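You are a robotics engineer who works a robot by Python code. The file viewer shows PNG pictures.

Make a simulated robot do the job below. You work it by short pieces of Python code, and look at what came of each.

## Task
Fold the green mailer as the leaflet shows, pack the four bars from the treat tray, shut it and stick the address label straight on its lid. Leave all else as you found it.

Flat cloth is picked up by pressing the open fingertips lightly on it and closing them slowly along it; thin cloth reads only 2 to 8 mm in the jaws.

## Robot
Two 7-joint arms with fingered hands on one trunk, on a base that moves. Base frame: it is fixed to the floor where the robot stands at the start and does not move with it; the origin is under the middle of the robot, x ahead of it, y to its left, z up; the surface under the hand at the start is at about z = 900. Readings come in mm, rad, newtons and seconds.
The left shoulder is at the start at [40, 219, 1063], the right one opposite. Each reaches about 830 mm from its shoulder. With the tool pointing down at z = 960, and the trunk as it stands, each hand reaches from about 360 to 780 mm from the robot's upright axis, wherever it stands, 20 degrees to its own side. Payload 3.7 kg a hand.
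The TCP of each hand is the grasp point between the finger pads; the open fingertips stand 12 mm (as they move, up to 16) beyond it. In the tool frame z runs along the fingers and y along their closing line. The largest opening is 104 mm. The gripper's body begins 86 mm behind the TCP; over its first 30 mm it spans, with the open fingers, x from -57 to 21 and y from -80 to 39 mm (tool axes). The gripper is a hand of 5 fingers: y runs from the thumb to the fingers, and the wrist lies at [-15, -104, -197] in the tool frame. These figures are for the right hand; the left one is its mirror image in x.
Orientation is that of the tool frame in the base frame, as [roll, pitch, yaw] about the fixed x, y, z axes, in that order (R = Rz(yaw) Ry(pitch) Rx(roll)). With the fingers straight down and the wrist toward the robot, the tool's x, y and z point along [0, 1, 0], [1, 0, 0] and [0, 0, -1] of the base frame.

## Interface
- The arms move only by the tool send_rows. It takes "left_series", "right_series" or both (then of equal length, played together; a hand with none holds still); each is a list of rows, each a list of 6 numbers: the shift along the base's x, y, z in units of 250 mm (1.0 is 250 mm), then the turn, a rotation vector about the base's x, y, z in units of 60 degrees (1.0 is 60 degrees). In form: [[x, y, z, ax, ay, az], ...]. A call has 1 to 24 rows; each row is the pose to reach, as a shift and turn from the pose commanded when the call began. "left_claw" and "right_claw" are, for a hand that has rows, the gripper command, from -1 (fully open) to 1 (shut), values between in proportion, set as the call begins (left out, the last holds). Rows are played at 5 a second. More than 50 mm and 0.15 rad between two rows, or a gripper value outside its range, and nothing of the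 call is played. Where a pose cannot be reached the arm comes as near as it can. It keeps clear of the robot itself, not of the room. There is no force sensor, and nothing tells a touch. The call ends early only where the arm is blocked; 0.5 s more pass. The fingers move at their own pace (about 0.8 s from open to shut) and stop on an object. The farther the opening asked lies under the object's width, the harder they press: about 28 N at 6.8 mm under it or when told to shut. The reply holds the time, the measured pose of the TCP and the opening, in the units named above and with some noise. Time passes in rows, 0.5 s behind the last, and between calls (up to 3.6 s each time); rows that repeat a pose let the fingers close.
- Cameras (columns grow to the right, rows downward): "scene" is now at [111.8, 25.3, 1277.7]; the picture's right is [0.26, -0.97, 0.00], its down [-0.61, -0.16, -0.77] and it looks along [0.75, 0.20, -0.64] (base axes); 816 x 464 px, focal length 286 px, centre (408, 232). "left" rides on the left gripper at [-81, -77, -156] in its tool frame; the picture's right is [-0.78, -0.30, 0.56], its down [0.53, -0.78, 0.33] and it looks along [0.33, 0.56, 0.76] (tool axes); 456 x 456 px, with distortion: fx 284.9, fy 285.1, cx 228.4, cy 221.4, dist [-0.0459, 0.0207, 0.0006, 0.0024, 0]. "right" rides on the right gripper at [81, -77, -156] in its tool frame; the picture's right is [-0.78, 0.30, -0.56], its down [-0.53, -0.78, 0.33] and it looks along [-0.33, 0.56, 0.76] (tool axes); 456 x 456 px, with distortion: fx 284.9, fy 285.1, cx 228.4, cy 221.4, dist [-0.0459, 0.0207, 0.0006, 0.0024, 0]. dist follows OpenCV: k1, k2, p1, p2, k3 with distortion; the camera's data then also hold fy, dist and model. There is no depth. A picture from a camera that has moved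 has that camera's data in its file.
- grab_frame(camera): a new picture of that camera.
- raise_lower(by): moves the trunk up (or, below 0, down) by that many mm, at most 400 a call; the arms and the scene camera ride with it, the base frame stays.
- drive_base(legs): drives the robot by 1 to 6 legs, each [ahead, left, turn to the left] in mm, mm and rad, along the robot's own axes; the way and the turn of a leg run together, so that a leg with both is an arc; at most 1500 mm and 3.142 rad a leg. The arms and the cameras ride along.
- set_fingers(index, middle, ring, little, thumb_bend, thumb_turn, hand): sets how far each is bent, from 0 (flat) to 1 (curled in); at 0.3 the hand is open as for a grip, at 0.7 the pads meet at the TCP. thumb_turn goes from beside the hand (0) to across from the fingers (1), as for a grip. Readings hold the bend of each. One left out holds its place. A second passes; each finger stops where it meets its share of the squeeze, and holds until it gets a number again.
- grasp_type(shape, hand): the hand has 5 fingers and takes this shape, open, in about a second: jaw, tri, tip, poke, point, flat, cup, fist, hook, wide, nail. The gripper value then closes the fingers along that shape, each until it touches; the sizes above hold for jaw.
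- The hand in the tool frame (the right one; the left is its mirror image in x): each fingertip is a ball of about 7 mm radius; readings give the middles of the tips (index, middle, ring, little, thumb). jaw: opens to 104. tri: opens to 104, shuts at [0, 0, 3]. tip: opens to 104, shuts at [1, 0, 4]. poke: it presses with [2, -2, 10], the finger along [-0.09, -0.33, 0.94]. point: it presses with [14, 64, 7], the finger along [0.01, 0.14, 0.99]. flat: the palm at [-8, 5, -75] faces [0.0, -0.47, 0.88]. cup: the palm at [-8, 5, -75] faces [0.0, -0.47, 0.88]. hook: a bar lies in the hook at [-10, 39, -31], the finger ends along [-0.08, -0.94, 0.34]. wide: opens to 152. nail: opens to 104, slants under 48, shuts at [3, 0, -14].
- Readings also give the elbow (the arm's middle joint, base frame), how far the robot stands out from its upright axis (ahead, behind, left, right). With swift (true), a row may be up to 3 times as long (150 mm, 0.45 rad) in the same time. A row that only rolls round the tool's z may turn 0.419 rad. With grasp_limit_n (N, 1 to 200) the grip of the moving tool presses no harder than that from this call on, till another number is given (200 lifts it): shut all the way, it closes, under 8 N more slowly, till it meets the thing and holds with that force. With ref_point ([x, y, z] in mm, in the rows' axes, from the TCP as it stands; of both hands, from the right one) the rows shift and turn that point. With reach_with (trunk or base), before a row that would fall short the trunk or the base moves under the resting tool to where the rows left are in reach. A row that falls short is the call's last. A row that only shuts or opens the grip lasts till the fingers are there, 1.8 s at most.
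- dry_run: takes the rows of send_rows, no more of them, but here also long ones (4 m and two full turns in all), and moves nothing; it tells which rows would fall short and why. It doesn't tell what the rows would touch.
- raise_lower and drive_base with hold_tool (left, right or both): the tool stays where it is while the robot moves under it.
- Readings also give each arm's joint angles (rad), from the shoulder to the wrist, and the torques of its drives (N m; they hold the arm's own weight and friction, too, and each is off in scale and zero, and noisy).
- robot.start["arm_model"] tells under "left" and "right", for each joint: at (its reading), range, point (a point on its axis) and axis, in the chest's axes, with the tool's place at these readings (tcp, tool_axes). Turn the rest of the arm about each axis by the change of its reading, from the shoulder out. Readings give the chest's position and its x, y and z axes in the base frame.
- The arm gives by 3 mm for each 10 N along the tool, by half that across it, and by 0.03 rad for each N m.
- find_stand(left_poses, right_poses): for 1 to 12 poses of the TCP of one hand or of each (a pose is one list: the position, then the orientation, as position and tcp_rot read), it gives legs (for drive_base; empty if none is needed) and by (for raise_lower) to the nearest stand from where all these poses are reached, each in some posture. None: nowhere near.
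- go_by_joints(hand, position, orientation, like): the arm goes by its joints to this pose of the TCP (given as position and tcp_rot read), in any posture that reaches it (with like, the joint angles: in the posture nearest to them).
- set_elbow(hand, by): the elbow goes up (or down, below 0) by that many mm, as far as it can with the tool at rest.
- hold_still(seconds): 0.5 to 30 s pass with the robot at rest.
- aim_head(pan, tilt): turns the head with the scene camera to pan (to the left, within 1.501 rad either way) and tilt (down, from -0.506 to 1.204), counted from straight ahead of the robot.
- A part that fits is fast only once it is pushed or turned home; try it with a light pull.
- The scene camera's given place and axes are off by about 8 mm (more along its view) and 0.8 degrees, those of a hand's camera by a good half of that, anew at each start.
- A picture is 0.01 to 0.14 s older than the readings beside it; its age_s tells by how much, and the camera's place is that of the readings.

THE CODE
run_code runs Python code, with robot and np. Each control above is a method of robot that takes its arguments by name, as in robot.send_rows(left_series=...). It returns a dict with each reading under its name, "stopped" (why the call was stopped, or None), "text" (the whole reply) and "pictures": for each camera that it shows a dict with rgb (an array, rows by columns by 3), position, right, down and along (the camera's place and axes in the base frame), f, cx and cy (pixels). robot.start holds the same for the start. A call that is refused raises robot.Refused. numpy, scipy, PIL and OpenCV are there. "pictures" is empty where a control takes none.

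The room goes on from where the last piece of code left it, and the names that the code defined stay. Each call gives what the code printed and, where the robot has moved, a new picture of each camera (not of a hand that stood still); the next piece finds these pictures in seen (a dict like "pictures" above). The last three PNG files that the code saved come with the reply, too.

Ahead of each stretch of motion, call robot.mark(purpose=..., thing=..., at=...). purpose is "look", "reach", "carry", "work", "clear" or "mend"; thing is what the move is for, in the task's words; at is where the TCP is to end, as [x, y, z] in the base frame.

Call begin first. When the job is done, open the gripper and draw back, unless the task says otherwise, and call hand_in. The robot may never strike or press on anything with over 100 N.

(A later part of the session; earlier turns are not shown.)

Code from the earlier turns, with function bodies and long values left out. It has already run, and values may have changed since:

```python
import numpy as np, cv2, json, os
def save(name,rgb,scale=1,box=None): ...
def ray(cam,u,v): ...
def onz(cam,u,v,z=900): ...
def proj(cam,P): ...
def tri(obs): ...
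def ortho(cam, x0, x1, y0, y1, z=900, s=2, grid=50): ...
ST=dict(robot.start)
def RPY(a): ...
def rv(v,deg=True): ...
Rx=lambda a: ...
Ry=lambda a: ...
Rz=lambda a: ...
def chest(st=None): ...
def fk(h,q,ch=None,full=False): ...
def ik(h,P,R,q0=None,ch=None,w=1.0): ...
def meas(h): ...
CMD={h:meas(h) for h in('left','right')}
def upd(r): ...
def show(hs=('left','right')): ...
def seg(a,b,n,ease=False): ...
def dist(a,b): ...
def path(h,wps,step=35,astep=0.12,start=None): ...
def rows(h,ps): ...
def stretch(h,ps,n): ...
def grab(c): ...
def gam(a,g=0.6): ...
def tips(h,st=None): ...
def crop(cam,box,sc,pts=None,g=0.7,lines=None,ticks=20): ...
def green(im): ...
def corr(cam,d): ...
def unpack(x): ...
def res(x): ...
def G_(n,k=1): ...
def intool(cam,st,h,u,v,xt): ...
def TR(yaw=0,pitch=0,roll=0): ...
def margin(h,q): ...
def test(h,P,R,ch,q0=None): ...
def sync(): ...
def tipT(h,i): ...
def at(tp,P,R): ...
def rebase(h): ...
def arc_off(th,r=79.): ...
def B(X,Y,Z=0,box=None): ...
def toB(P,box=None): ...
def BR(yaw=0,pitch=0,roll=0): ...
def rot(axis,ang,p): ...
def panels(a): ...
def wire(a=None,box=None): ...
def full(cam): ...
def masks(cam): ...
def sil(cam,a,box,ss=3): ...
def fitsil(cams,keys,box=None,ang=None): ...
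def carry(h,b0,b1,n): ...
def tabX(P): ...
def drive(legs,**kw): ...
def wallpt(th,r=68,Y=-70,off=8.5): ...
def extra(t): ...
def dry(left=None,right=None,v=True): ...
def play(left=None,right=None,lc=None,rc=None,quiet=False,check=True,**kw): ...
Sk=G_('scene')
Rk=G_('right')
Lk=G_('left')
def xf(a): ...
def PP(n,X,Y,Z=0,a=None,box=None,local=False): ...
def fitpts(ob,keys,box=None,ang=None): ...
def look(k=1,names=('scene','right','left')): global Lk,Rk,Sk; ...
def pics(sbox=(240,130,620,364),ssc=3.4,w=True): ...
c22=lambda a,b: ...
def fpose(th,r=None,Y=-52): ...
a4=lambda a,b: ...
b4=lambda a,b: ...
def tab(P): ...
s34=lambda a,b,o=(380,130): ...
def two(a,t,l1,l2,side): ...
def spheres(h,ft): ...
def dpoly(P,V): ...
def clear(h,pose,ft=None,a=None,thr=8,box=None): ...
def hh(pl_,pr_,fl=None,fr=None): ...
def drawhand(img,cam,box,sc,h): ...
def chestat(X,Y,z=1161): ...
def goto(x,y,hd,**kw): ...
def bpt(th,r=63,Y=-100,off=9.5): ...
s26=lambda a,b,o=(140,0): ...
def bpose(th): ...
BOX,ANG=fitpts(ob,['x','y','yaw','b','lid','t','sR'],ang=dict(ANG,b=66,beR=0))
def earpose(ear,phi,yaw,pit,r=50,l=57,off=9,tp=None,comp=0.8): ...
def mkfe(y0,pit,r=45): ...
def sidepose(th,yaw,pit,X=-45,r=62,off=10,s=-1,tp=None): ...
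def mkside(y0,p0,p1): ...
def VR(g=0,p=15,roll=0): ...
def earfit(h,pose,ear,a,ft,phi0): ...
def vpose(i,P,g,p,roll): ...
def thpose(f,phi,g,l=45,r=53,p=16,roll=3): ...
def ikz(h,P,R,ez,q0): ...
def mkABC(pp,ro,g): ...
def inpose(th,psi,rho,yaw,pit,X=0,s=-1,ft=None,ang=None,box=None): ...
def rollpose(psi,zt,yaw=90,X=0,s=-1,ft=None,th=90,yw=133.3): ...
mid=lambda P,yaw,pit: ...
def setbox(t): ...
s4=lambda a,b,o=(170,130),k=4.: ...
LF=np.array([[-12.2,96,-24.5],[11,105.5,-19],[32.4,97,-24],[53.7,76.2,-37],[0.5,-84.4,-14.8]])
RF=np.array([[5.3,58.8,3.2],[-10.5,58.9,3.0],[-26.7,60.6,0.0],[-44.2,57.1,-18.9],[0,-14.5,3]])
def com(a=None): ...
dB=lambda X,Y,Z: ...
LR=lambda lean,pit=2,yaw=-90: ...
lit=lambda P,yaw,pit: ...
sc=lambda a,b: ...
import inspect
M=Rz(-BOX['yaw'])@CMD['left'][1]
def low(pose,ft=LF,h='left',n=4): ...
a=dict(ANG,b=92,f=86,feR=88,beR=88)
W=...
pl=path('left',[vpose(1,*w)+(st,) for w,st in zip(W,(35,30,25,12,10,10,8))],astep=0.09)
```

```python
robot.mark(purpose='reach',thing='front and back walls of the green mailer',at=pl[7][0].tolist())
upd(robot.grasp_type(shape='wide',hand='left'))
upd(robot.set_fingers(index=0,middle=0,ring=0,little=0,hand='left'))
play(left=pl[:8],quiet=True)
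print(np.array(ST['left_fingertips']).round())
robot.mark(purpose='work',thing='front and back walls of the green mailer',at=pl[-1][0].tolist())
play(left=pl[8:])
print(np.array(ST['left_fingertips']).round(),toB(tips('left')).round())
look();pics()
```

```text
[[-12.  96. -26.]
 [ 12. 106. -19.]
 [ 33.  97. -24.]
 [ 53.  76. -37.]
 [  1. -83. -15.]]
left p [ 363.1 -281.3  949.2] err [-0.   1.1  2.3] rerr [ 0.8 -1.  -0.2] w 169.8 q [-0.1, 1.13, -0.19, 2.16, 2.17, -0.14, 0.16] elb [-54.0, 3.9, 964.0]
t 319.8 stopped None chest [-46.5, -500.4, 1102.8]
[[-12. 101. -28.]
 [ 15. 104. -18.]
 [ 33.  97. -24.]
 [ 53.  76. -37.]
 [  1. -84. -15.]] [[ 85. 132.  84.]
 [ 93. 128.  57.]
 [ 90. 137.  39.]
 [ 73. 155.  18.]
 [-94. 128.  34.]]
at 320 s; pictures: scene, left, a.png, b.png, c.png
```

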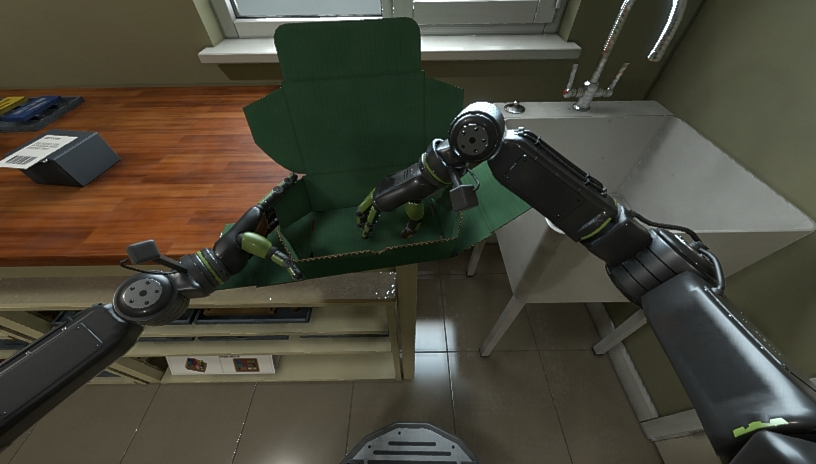

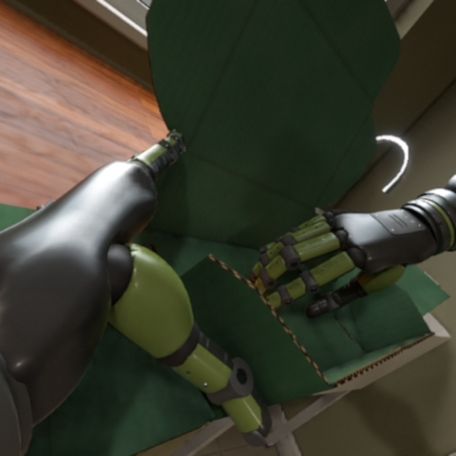

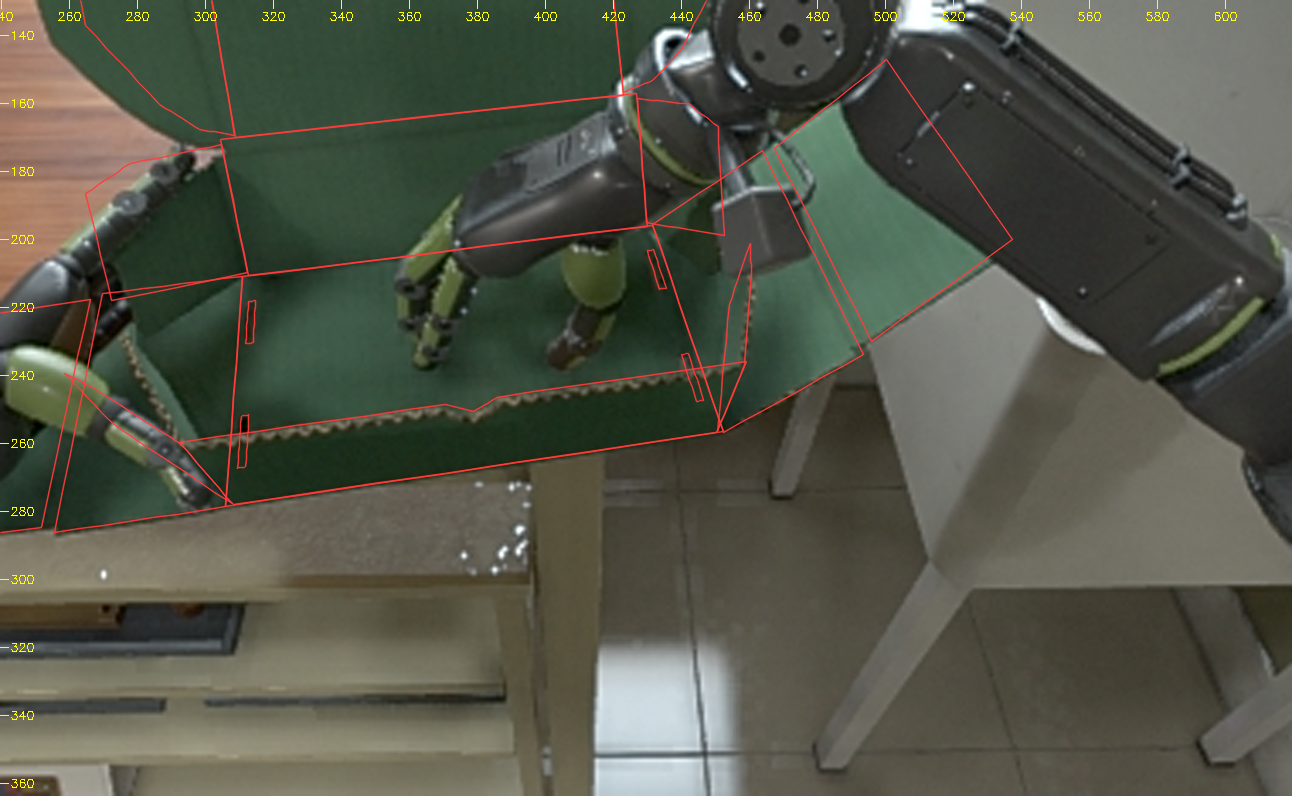

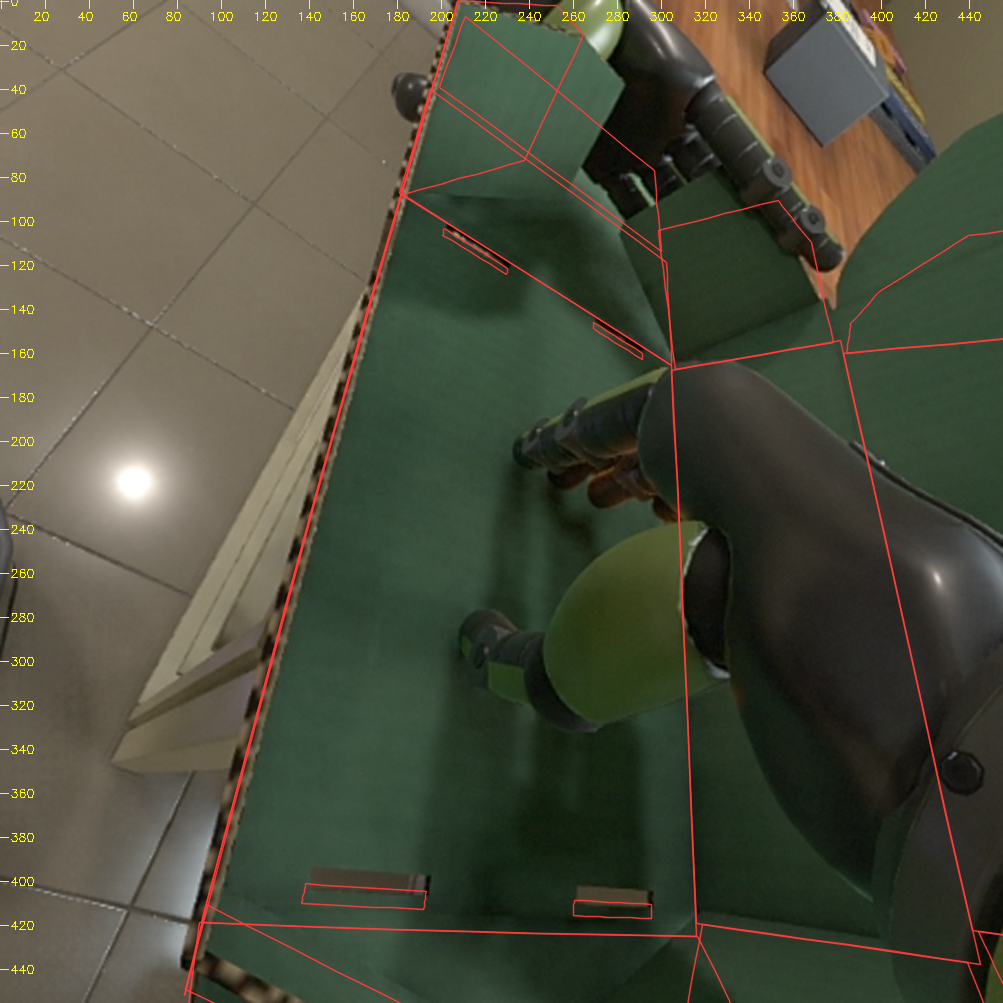

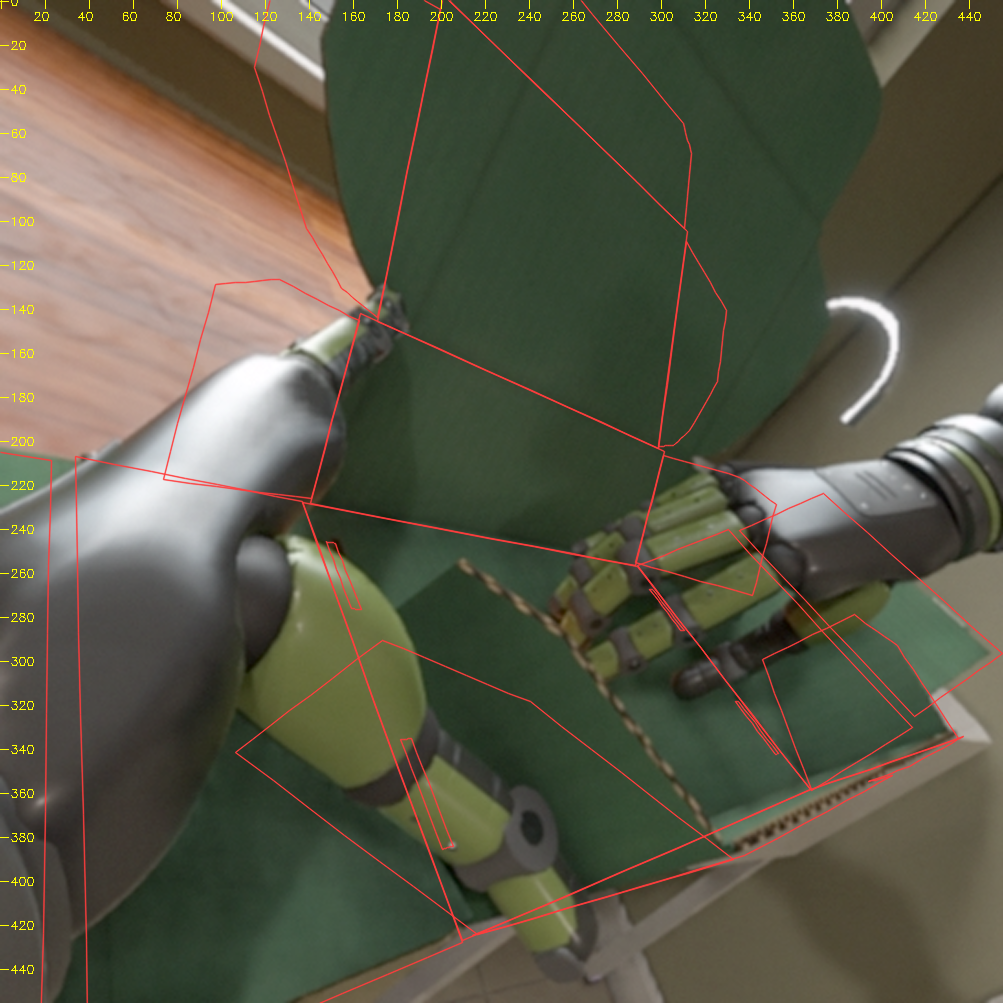

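```python
b_,a_=fitsil([Sk,Lk],['b','lid','f'],ang=dict(ANG,b=80,lid=-4,f=78,feL=66,beL=55,beR=78))
print({k:round(float(v),1) for k,v in a_.items()})
ANG.update(a_)
save('a.png',crop(Sk,(230,0,560,300),3.4,lines=wire()));save('b.png',crop(Rk,full(Rk),2.2,lines=wire()));save('c.png',crop(Lk,full(Lk),2.2,lines=wire()))
print(ST['left_joint torques'],ST['left_bend'])
```

```text
{'f': 73.5, 'feL': 66.0, 'feR': 71.3, 'b': 76.3, 'lid': 0.1, 't': -2.0, 'beR': 78.0, 'sR': 36.6, 'beL': 55.0, 'iR': 8.0}
[4.74, 8.21, 4.09, 2.73, 0.16, 0.24, 0.17] [0.0, 0.01, 0.0, 0.0, 0.0, 1.0]
at 320 s; pictures: a.png, b.png, c.png
```

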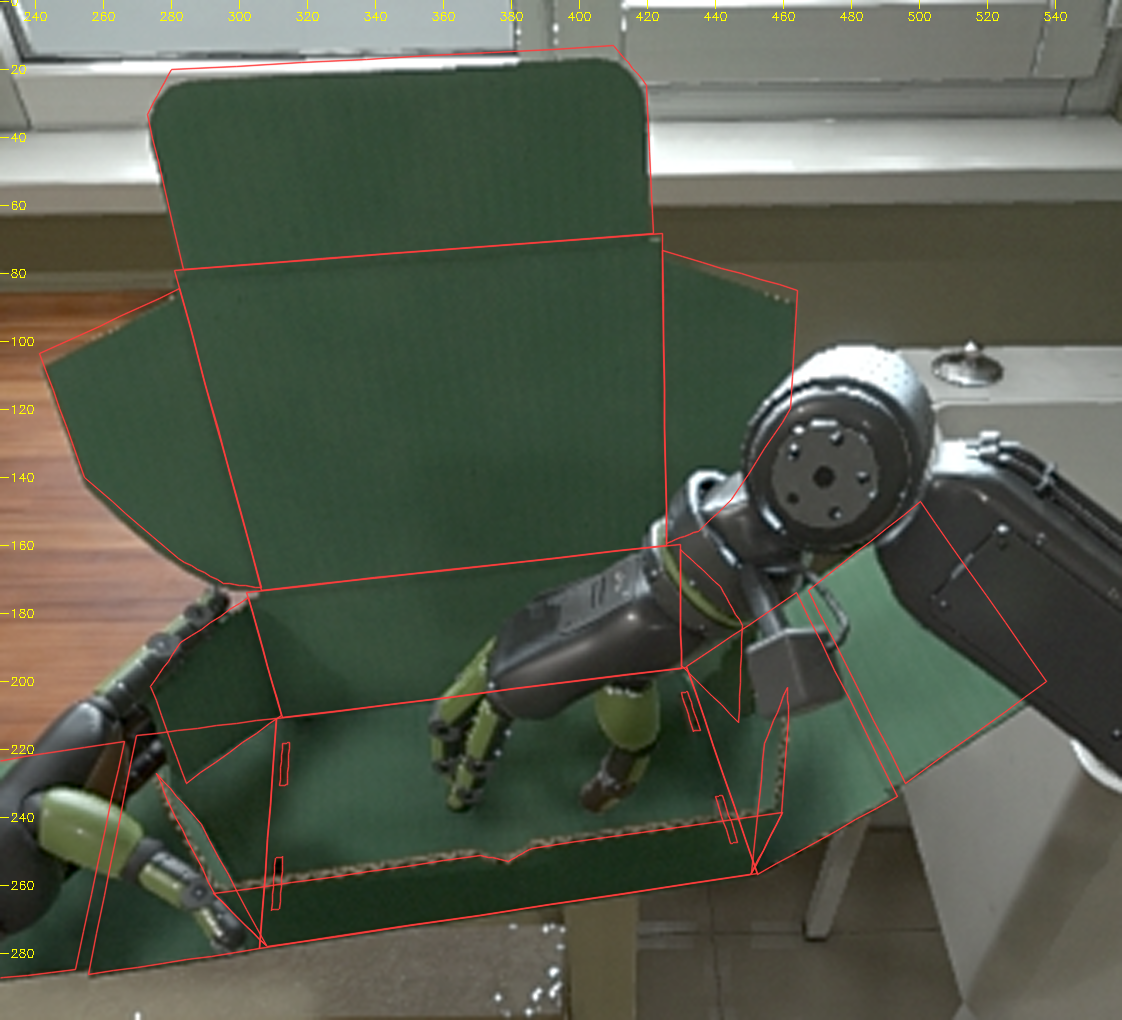

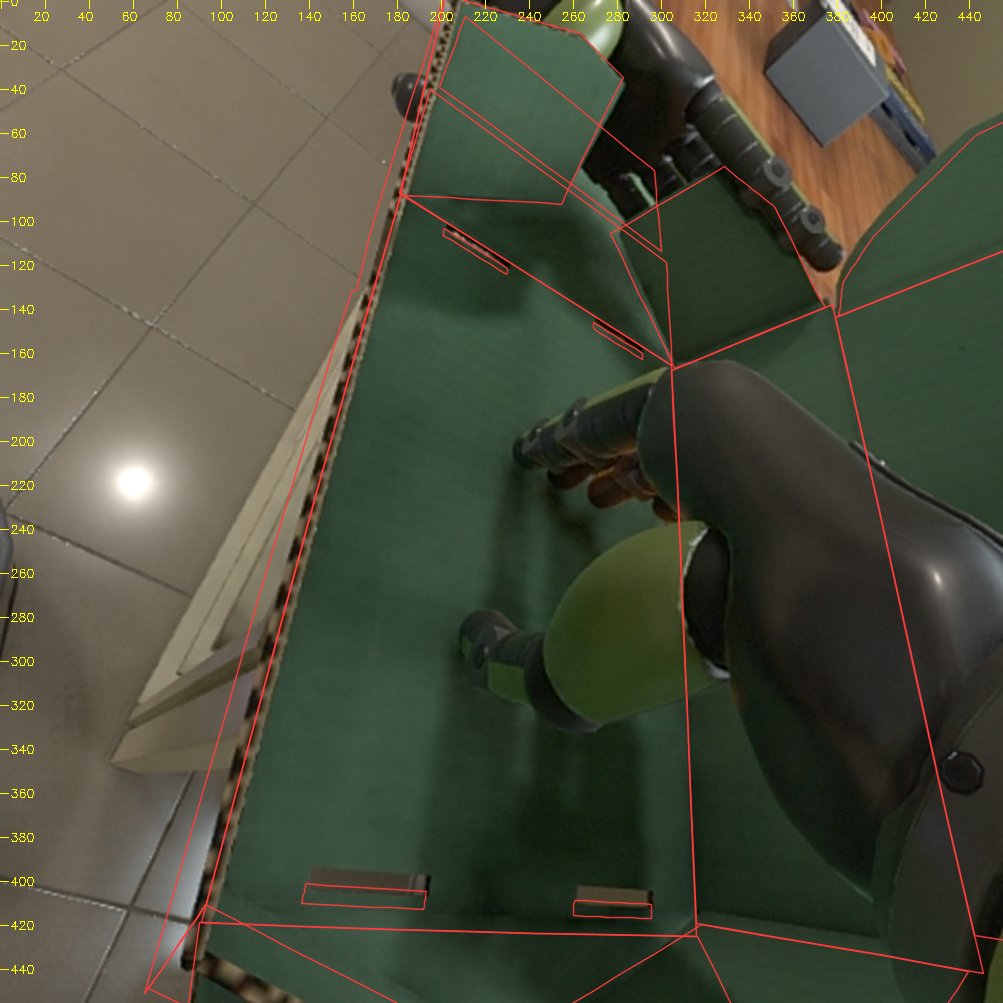

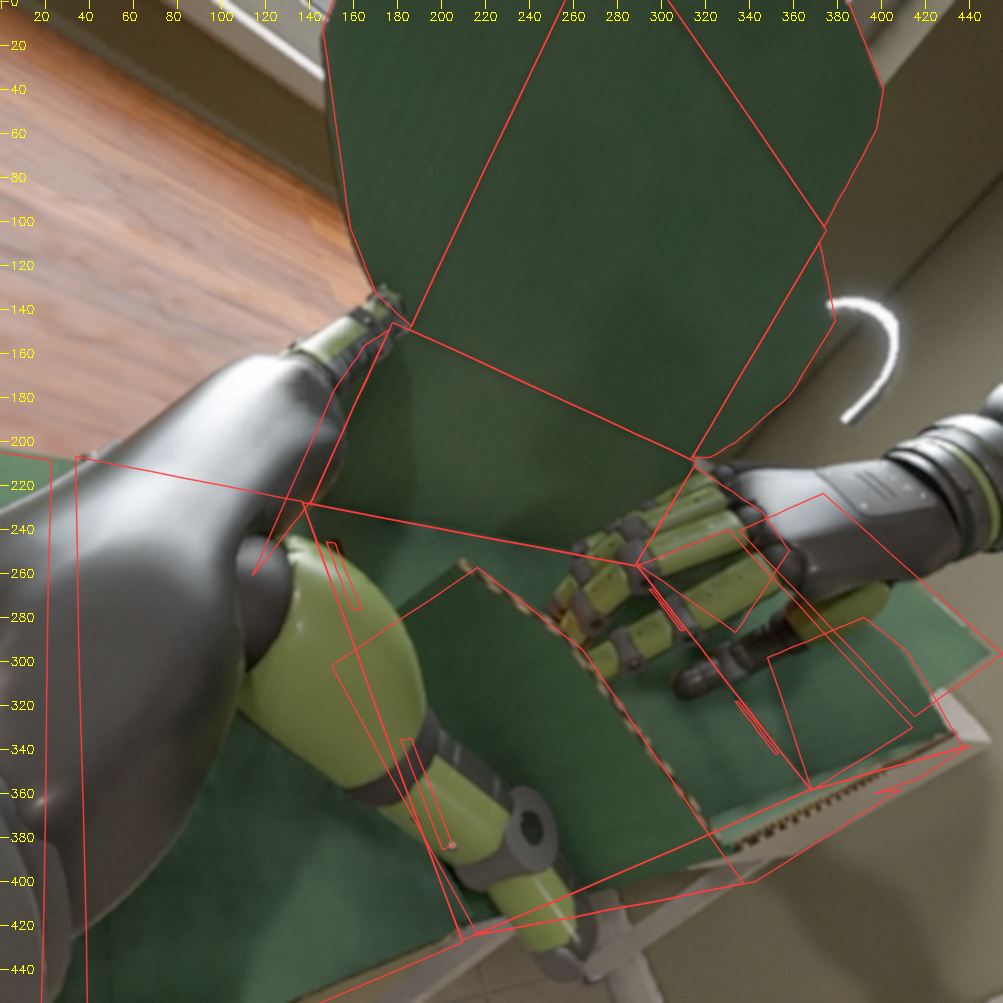

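```python
ANG['f']=78.5
W=[((98,128.5,54),1.5,11.5,10),((98.5,128.5,50),3.2,11.5,10),((98.5,128.5,46),3.4,11.5,10)]
pl=path('left',[vpose(1,*w)+(5,) for w in W],astep=0.04)
robot.mark(purpose='work',thing='hold the green mailer with its walls upright',at=pl[-1][0].tolist())
play(left=pl)
print(np.array(ST['left_fingertips']).round(),toB(tips('left')).round(),ST['left_joint torques'])
print(low(meas('left'),ST['left_fingertips'],n=8))
look();pics()
```

```text
left p [ 368.8 -284.2  940.1] err [-0.9  0.7  3.2] rerr [ 0.2  0.2 -1.3] w 166.3 q [-0.05, 1.16, -0.3, 2.16, 2.14, -0.06, 0.2] elb [-45.8, 8.0, 968.9]
t 321.1 stopped None chest [-47.6, -498.8, 1103.2]
[[ -6.  96. -26.]
 [ 11. 107. -20.]
 [ 33.  97. -24.]
 [ 53.  77. -36.]
 [ -3. -85. -16.]] [[ 86. 130.  65.]
 [100. 128.  50.]
 [ 93. 136.  27.]
 [ 77. 153.   7.]
 [-91. 121.  30.]] [5.72, 6.96, 4.32, 4.35, -0.42, 0.19, -0.55]
[('little', [77.0, 153.0], np.float64(-0.1), [95.0, 253.0]), ('wrist', [-114.0, 302.0], np.float64(0.1), [-118.0, 368.0]), ('little', [71.0, 156.0], np.float64(0.3), [89.0, 256.0]), ('wrist', [-110.0, 297.0], np.float64(0.6), [-114.0, 364.0]), ('little', [66.0, 160.0], np.float64(0.8), [83.0, 258.0]), ('wrist', [-106.0, 292.0], np.float64(1.2), [-109.0, 360.0]), ('little', [60.0, 163.0], np.float64(1.3), [77.0, 261.0]), ('wrist', [-103.0, 288.0], np.float64(1.7), [-105.0, 356.0])]
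at 321 s; pictures: scene, left, a.png, b.png, c.png
```

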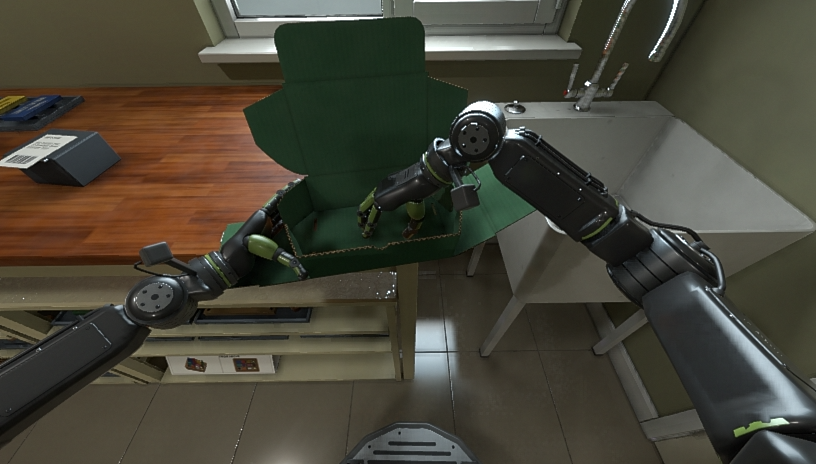

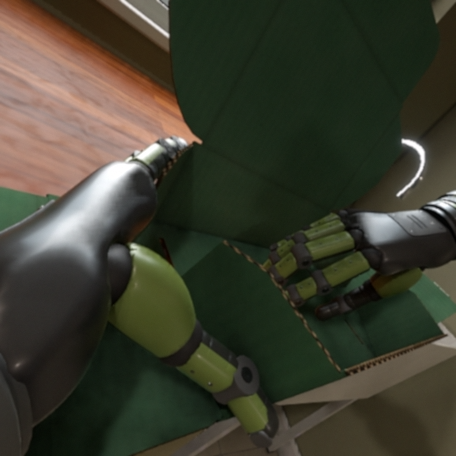

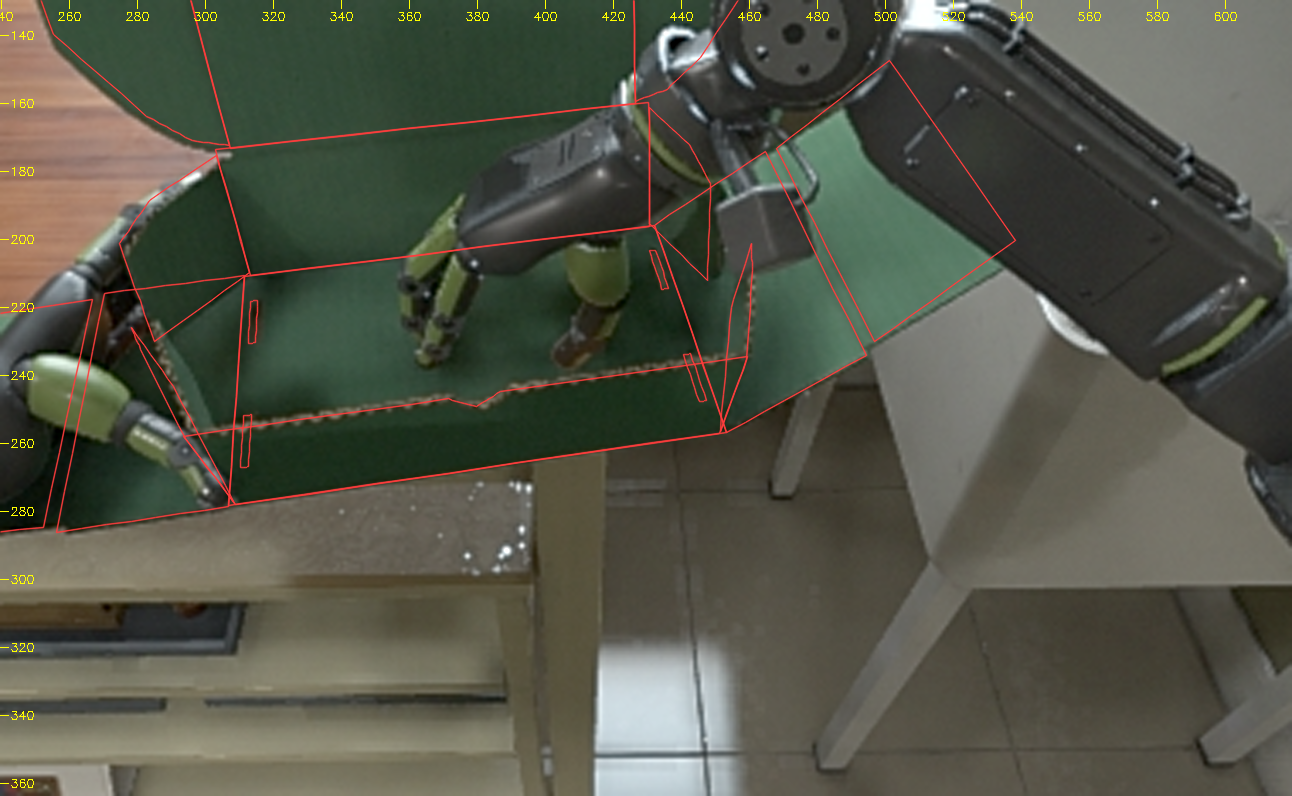

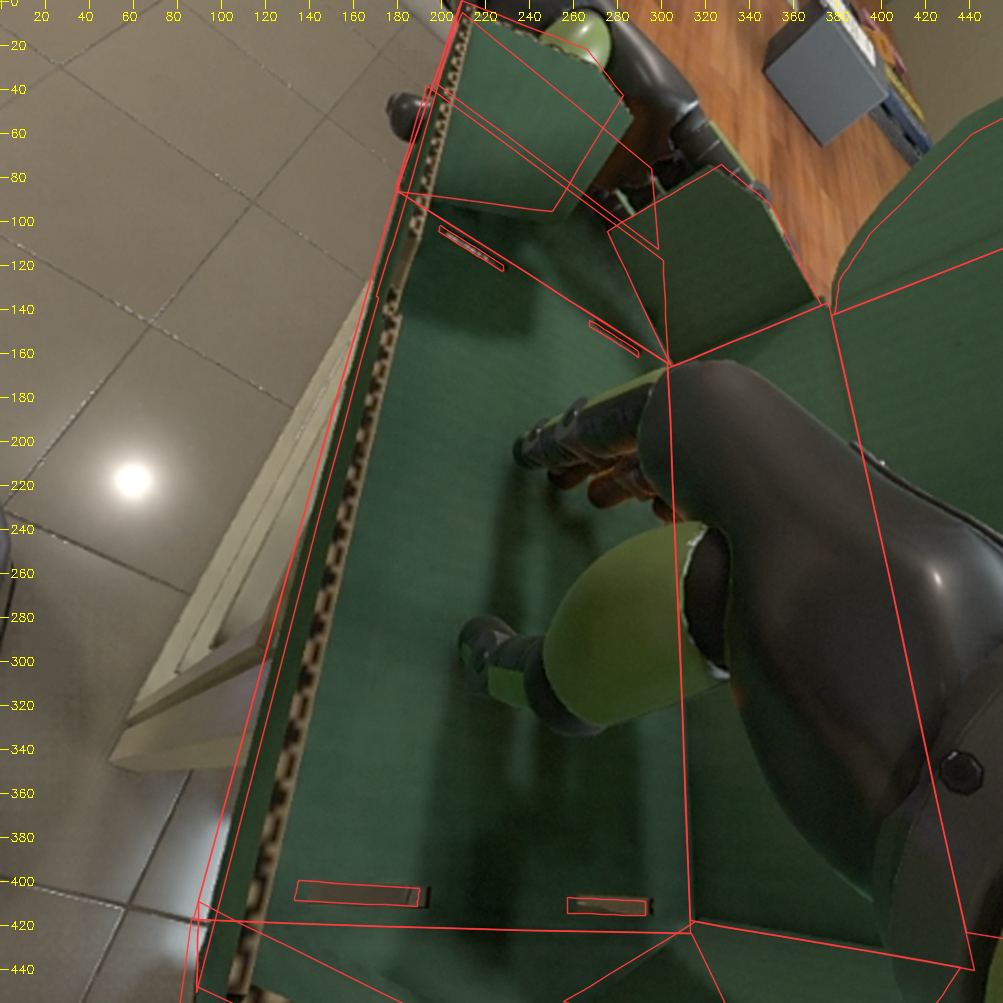

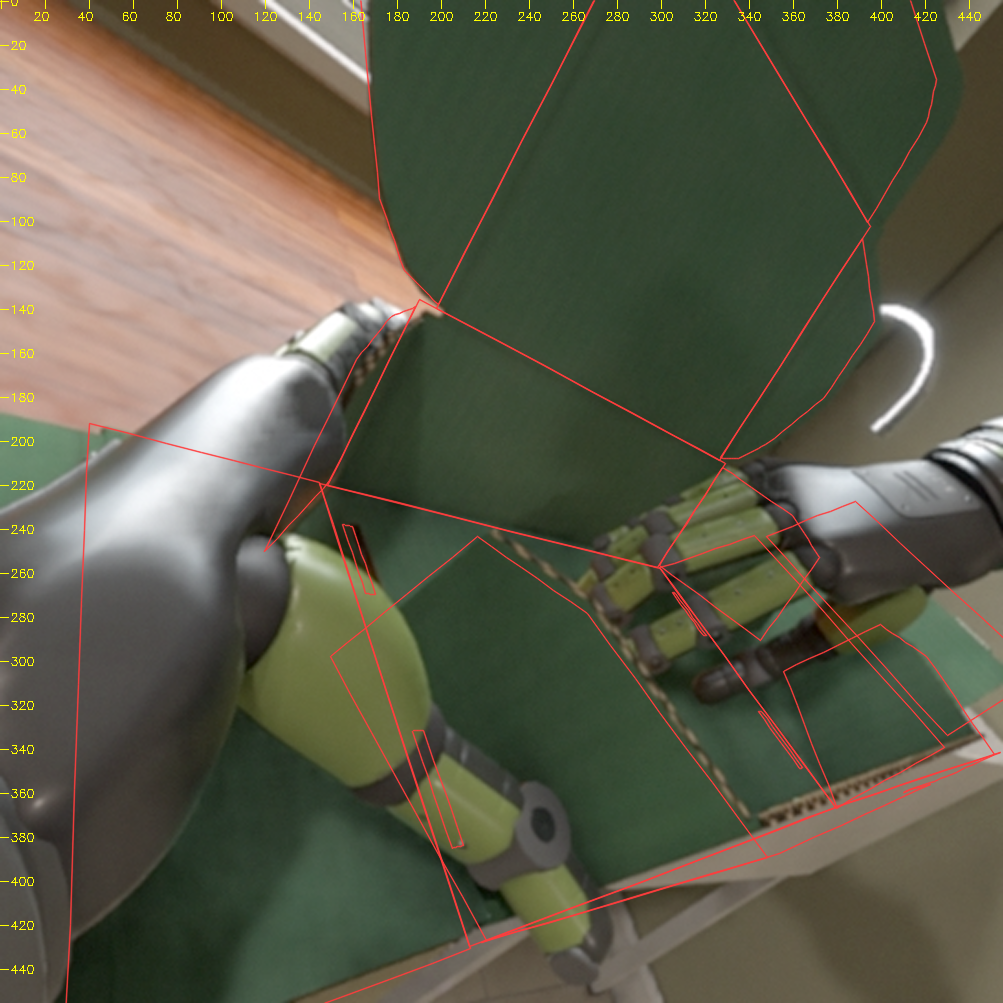

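```python
pl=path('left',[vpose(1,(98.5,128.5,40.5),3.4,11.5,10)+(3,)])
play(left=pl,quiet=True)
upd(robot.set_fingers(middle=0.17,hand='left'))
upd(robot.hold_still(seconds=0.5));show(['left'])
print(np.array(ST['left_fingertips']).round(),toB(tips('left')).round(),ST['left_joint torques'],ST['left_bend'])
print(low(meas('left'),ST['left_fingertips'],n=5))
look()
b_,a_=fitsil([Sk,Lk],['b','lid','sR'],ang=dict(ANG,b=88,f=83,feL=72,beL=60,beR=82,sR=32))
print({k:round(float(v),1) for k,v in a_.items()});ANG.update(a_);pics()
```

```text
left p [ 369.7 -280.   937.3] err [0.  4.9 5.9] rerr [ 1.  -1.   0.5] w 165.8 q [-0.08, 1.14, -0.28, 2.17, 2.13, -0.03, 0.18] elb [-51.5, 8.8, 963.5]
t 324.5 stopped None chest [-47.3, -498.7, 1102.4]
[[-12.  97. -25.]
 [  9.  88.  -5.]
 [ 33.  97. -24.]
 [ 54.  79. -40.]
 [ -0. -85. -16.]] [[ 86. 134.  70.]
 [ 83. 120.  44.]
 [ 95. 143.  27.]
 [ 80. 163.   7.]
 [-89. 123.  23.]] [1.33, 7.09, 0.59, 4.05, -0.12, -1.71, -0.19] [0.0, 0.13, 0.0, 0.0, 0.0, 1.0]
[('wrist', [-118.0, 302.0], np.float64(-3.7), [-122.0, 368.0]), ('wrist', [-114.0, 297.0], np.float64(-3.1), [-118.0, 364.0]), ('wrist', [-110.0, 293.0], np.float64(-2.6), [-113.0, 360.0]), ('wrist', [-106.0, 288.0], np.float64(-2.0), [-109.0, 356.0]), ('wrist', [-103.0, 284.0], np.float64(-1.4), [-104.0, 352.0])]
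{'f': 83.0, 'feL': 72.0, 'feR': 71.3, 'b': 89.2, 'lid': 7.9, 't': -2.0, 'beR': 82.0, 'sR': -2.7, 'beL': 60.0, 'iR': 8.0}
at 325 s; pictures: scene, a.png, b.png, c.png
```

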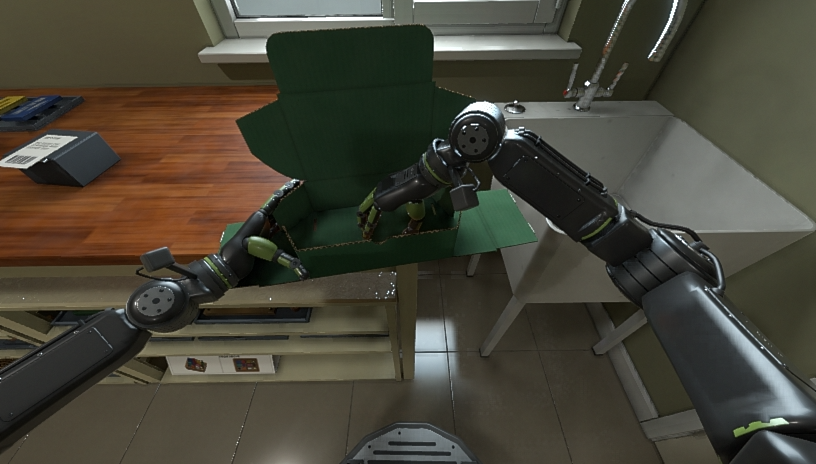

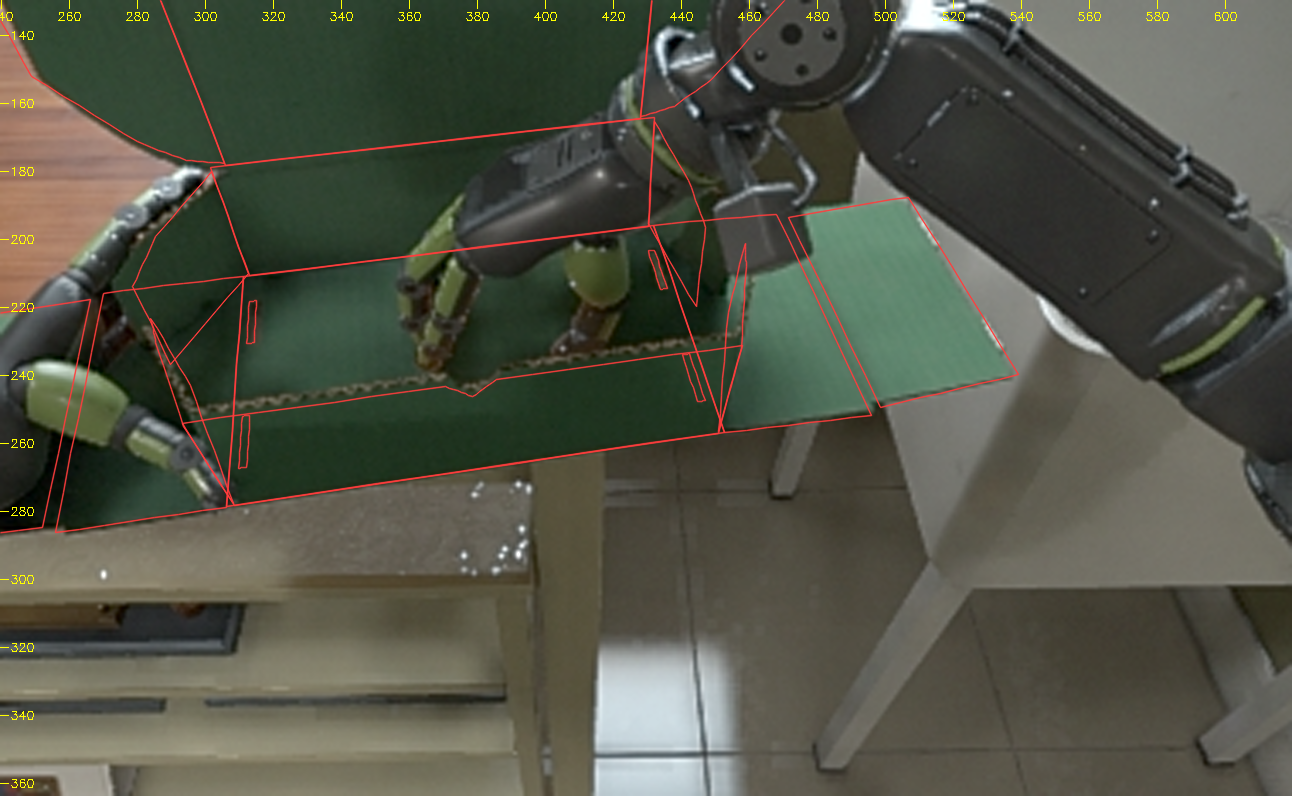

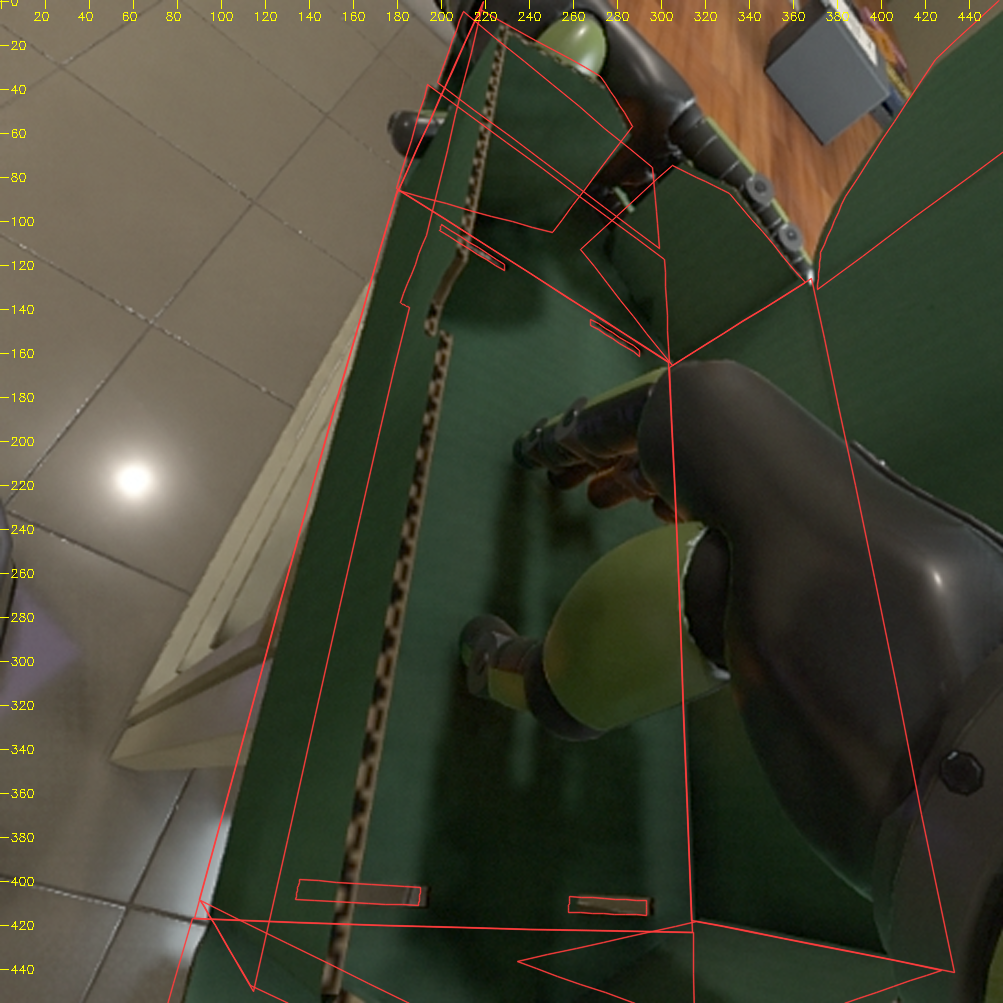

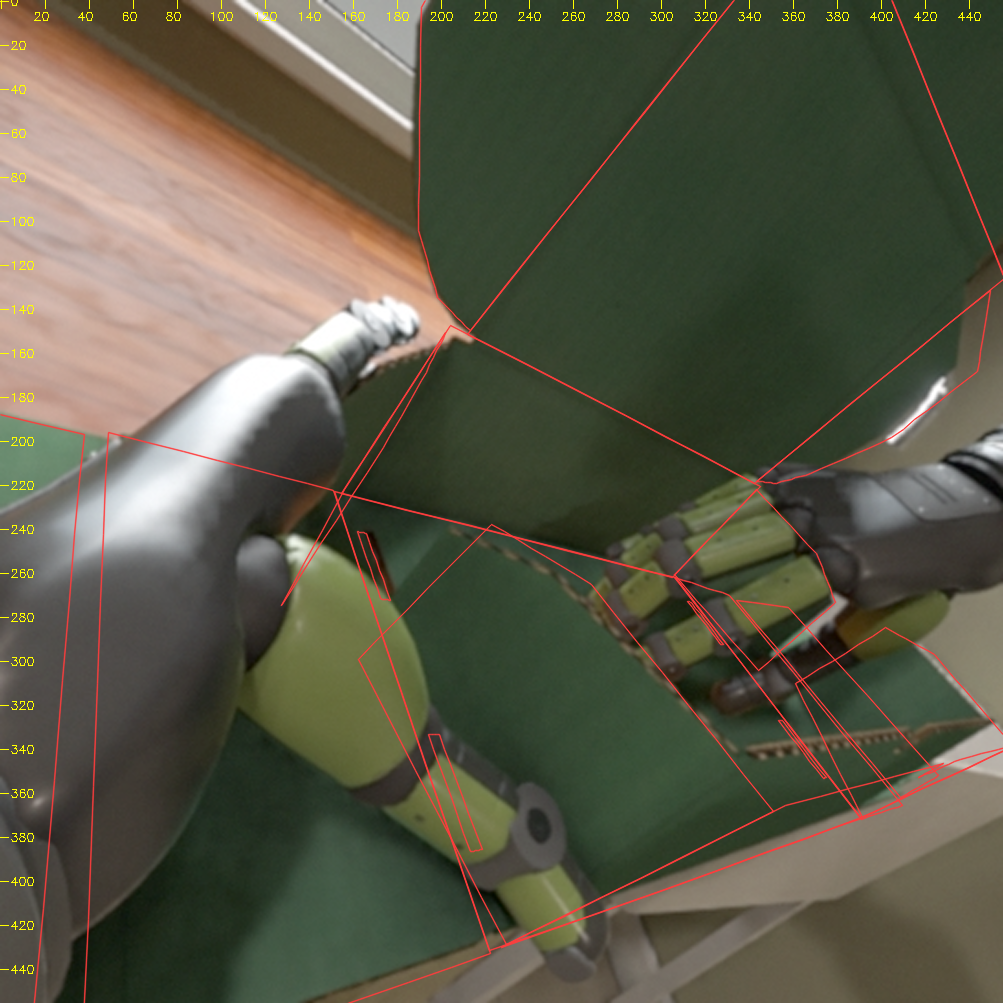

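```python
upd(robot.set_fingers(middle=0.085,hand='left'));show(['left'])
print(np.array(ST['left_fingertips']).round(),toB(tips('left')).round(),ST['left_joint torques'],ST['left_bend'])
look()
b_,a_=fitsil([Sk,Lk],['b','lid','sR'],ang=dict(ANG,b=85,f=85,feL=72,beL=55,beR=70,sR=15))
print({k:round(float(v),1) for k,v in a_.items()});ANG.update(a_);pics()
```

```text
left p [ 368.3 -282.5  935.3] err [-1.4  2.4  3.9] rerr [ 1.2 -0.6 -0.5] w 167.9 q [-0.07, 1.14, -0.29, 2.17, 2.13, -0.04, 0.18] elb [-51.8, 7.2, 966.1]
t 326.3 stopped None chest [-47.1, -499.4, 1103.8]
[[-12.  98. -27.]
 [  9.  96. -10.]
 [ 33.  97. -24.]
 [ 53.  79. -39.]
 [ -0. -85. -15.]] [[ 86. 133.  69.]
 [ 89. 121.  45.]
 [ 93. 139.  25.]
 [ 78. 159.   5.]
 [-91. 121.  21.]] [2.93, 7.88, 1.75, 2.78, 0.16, -0.4, 0.03] [0.0, 0.08, 0.0, 0.0, 0.0, 1.0]
{'f': 85.0, 'feL': 72.0, 'feR': 71.3, 'b': 88.6, 'lid': 2.8, 't': -2.0, 'beR': 70.0, 'sR': 7.5, 'beL': 55.0, 'iR': 8.0}
at 326 s; pictures: scene, a.png, b.png, c.png
```

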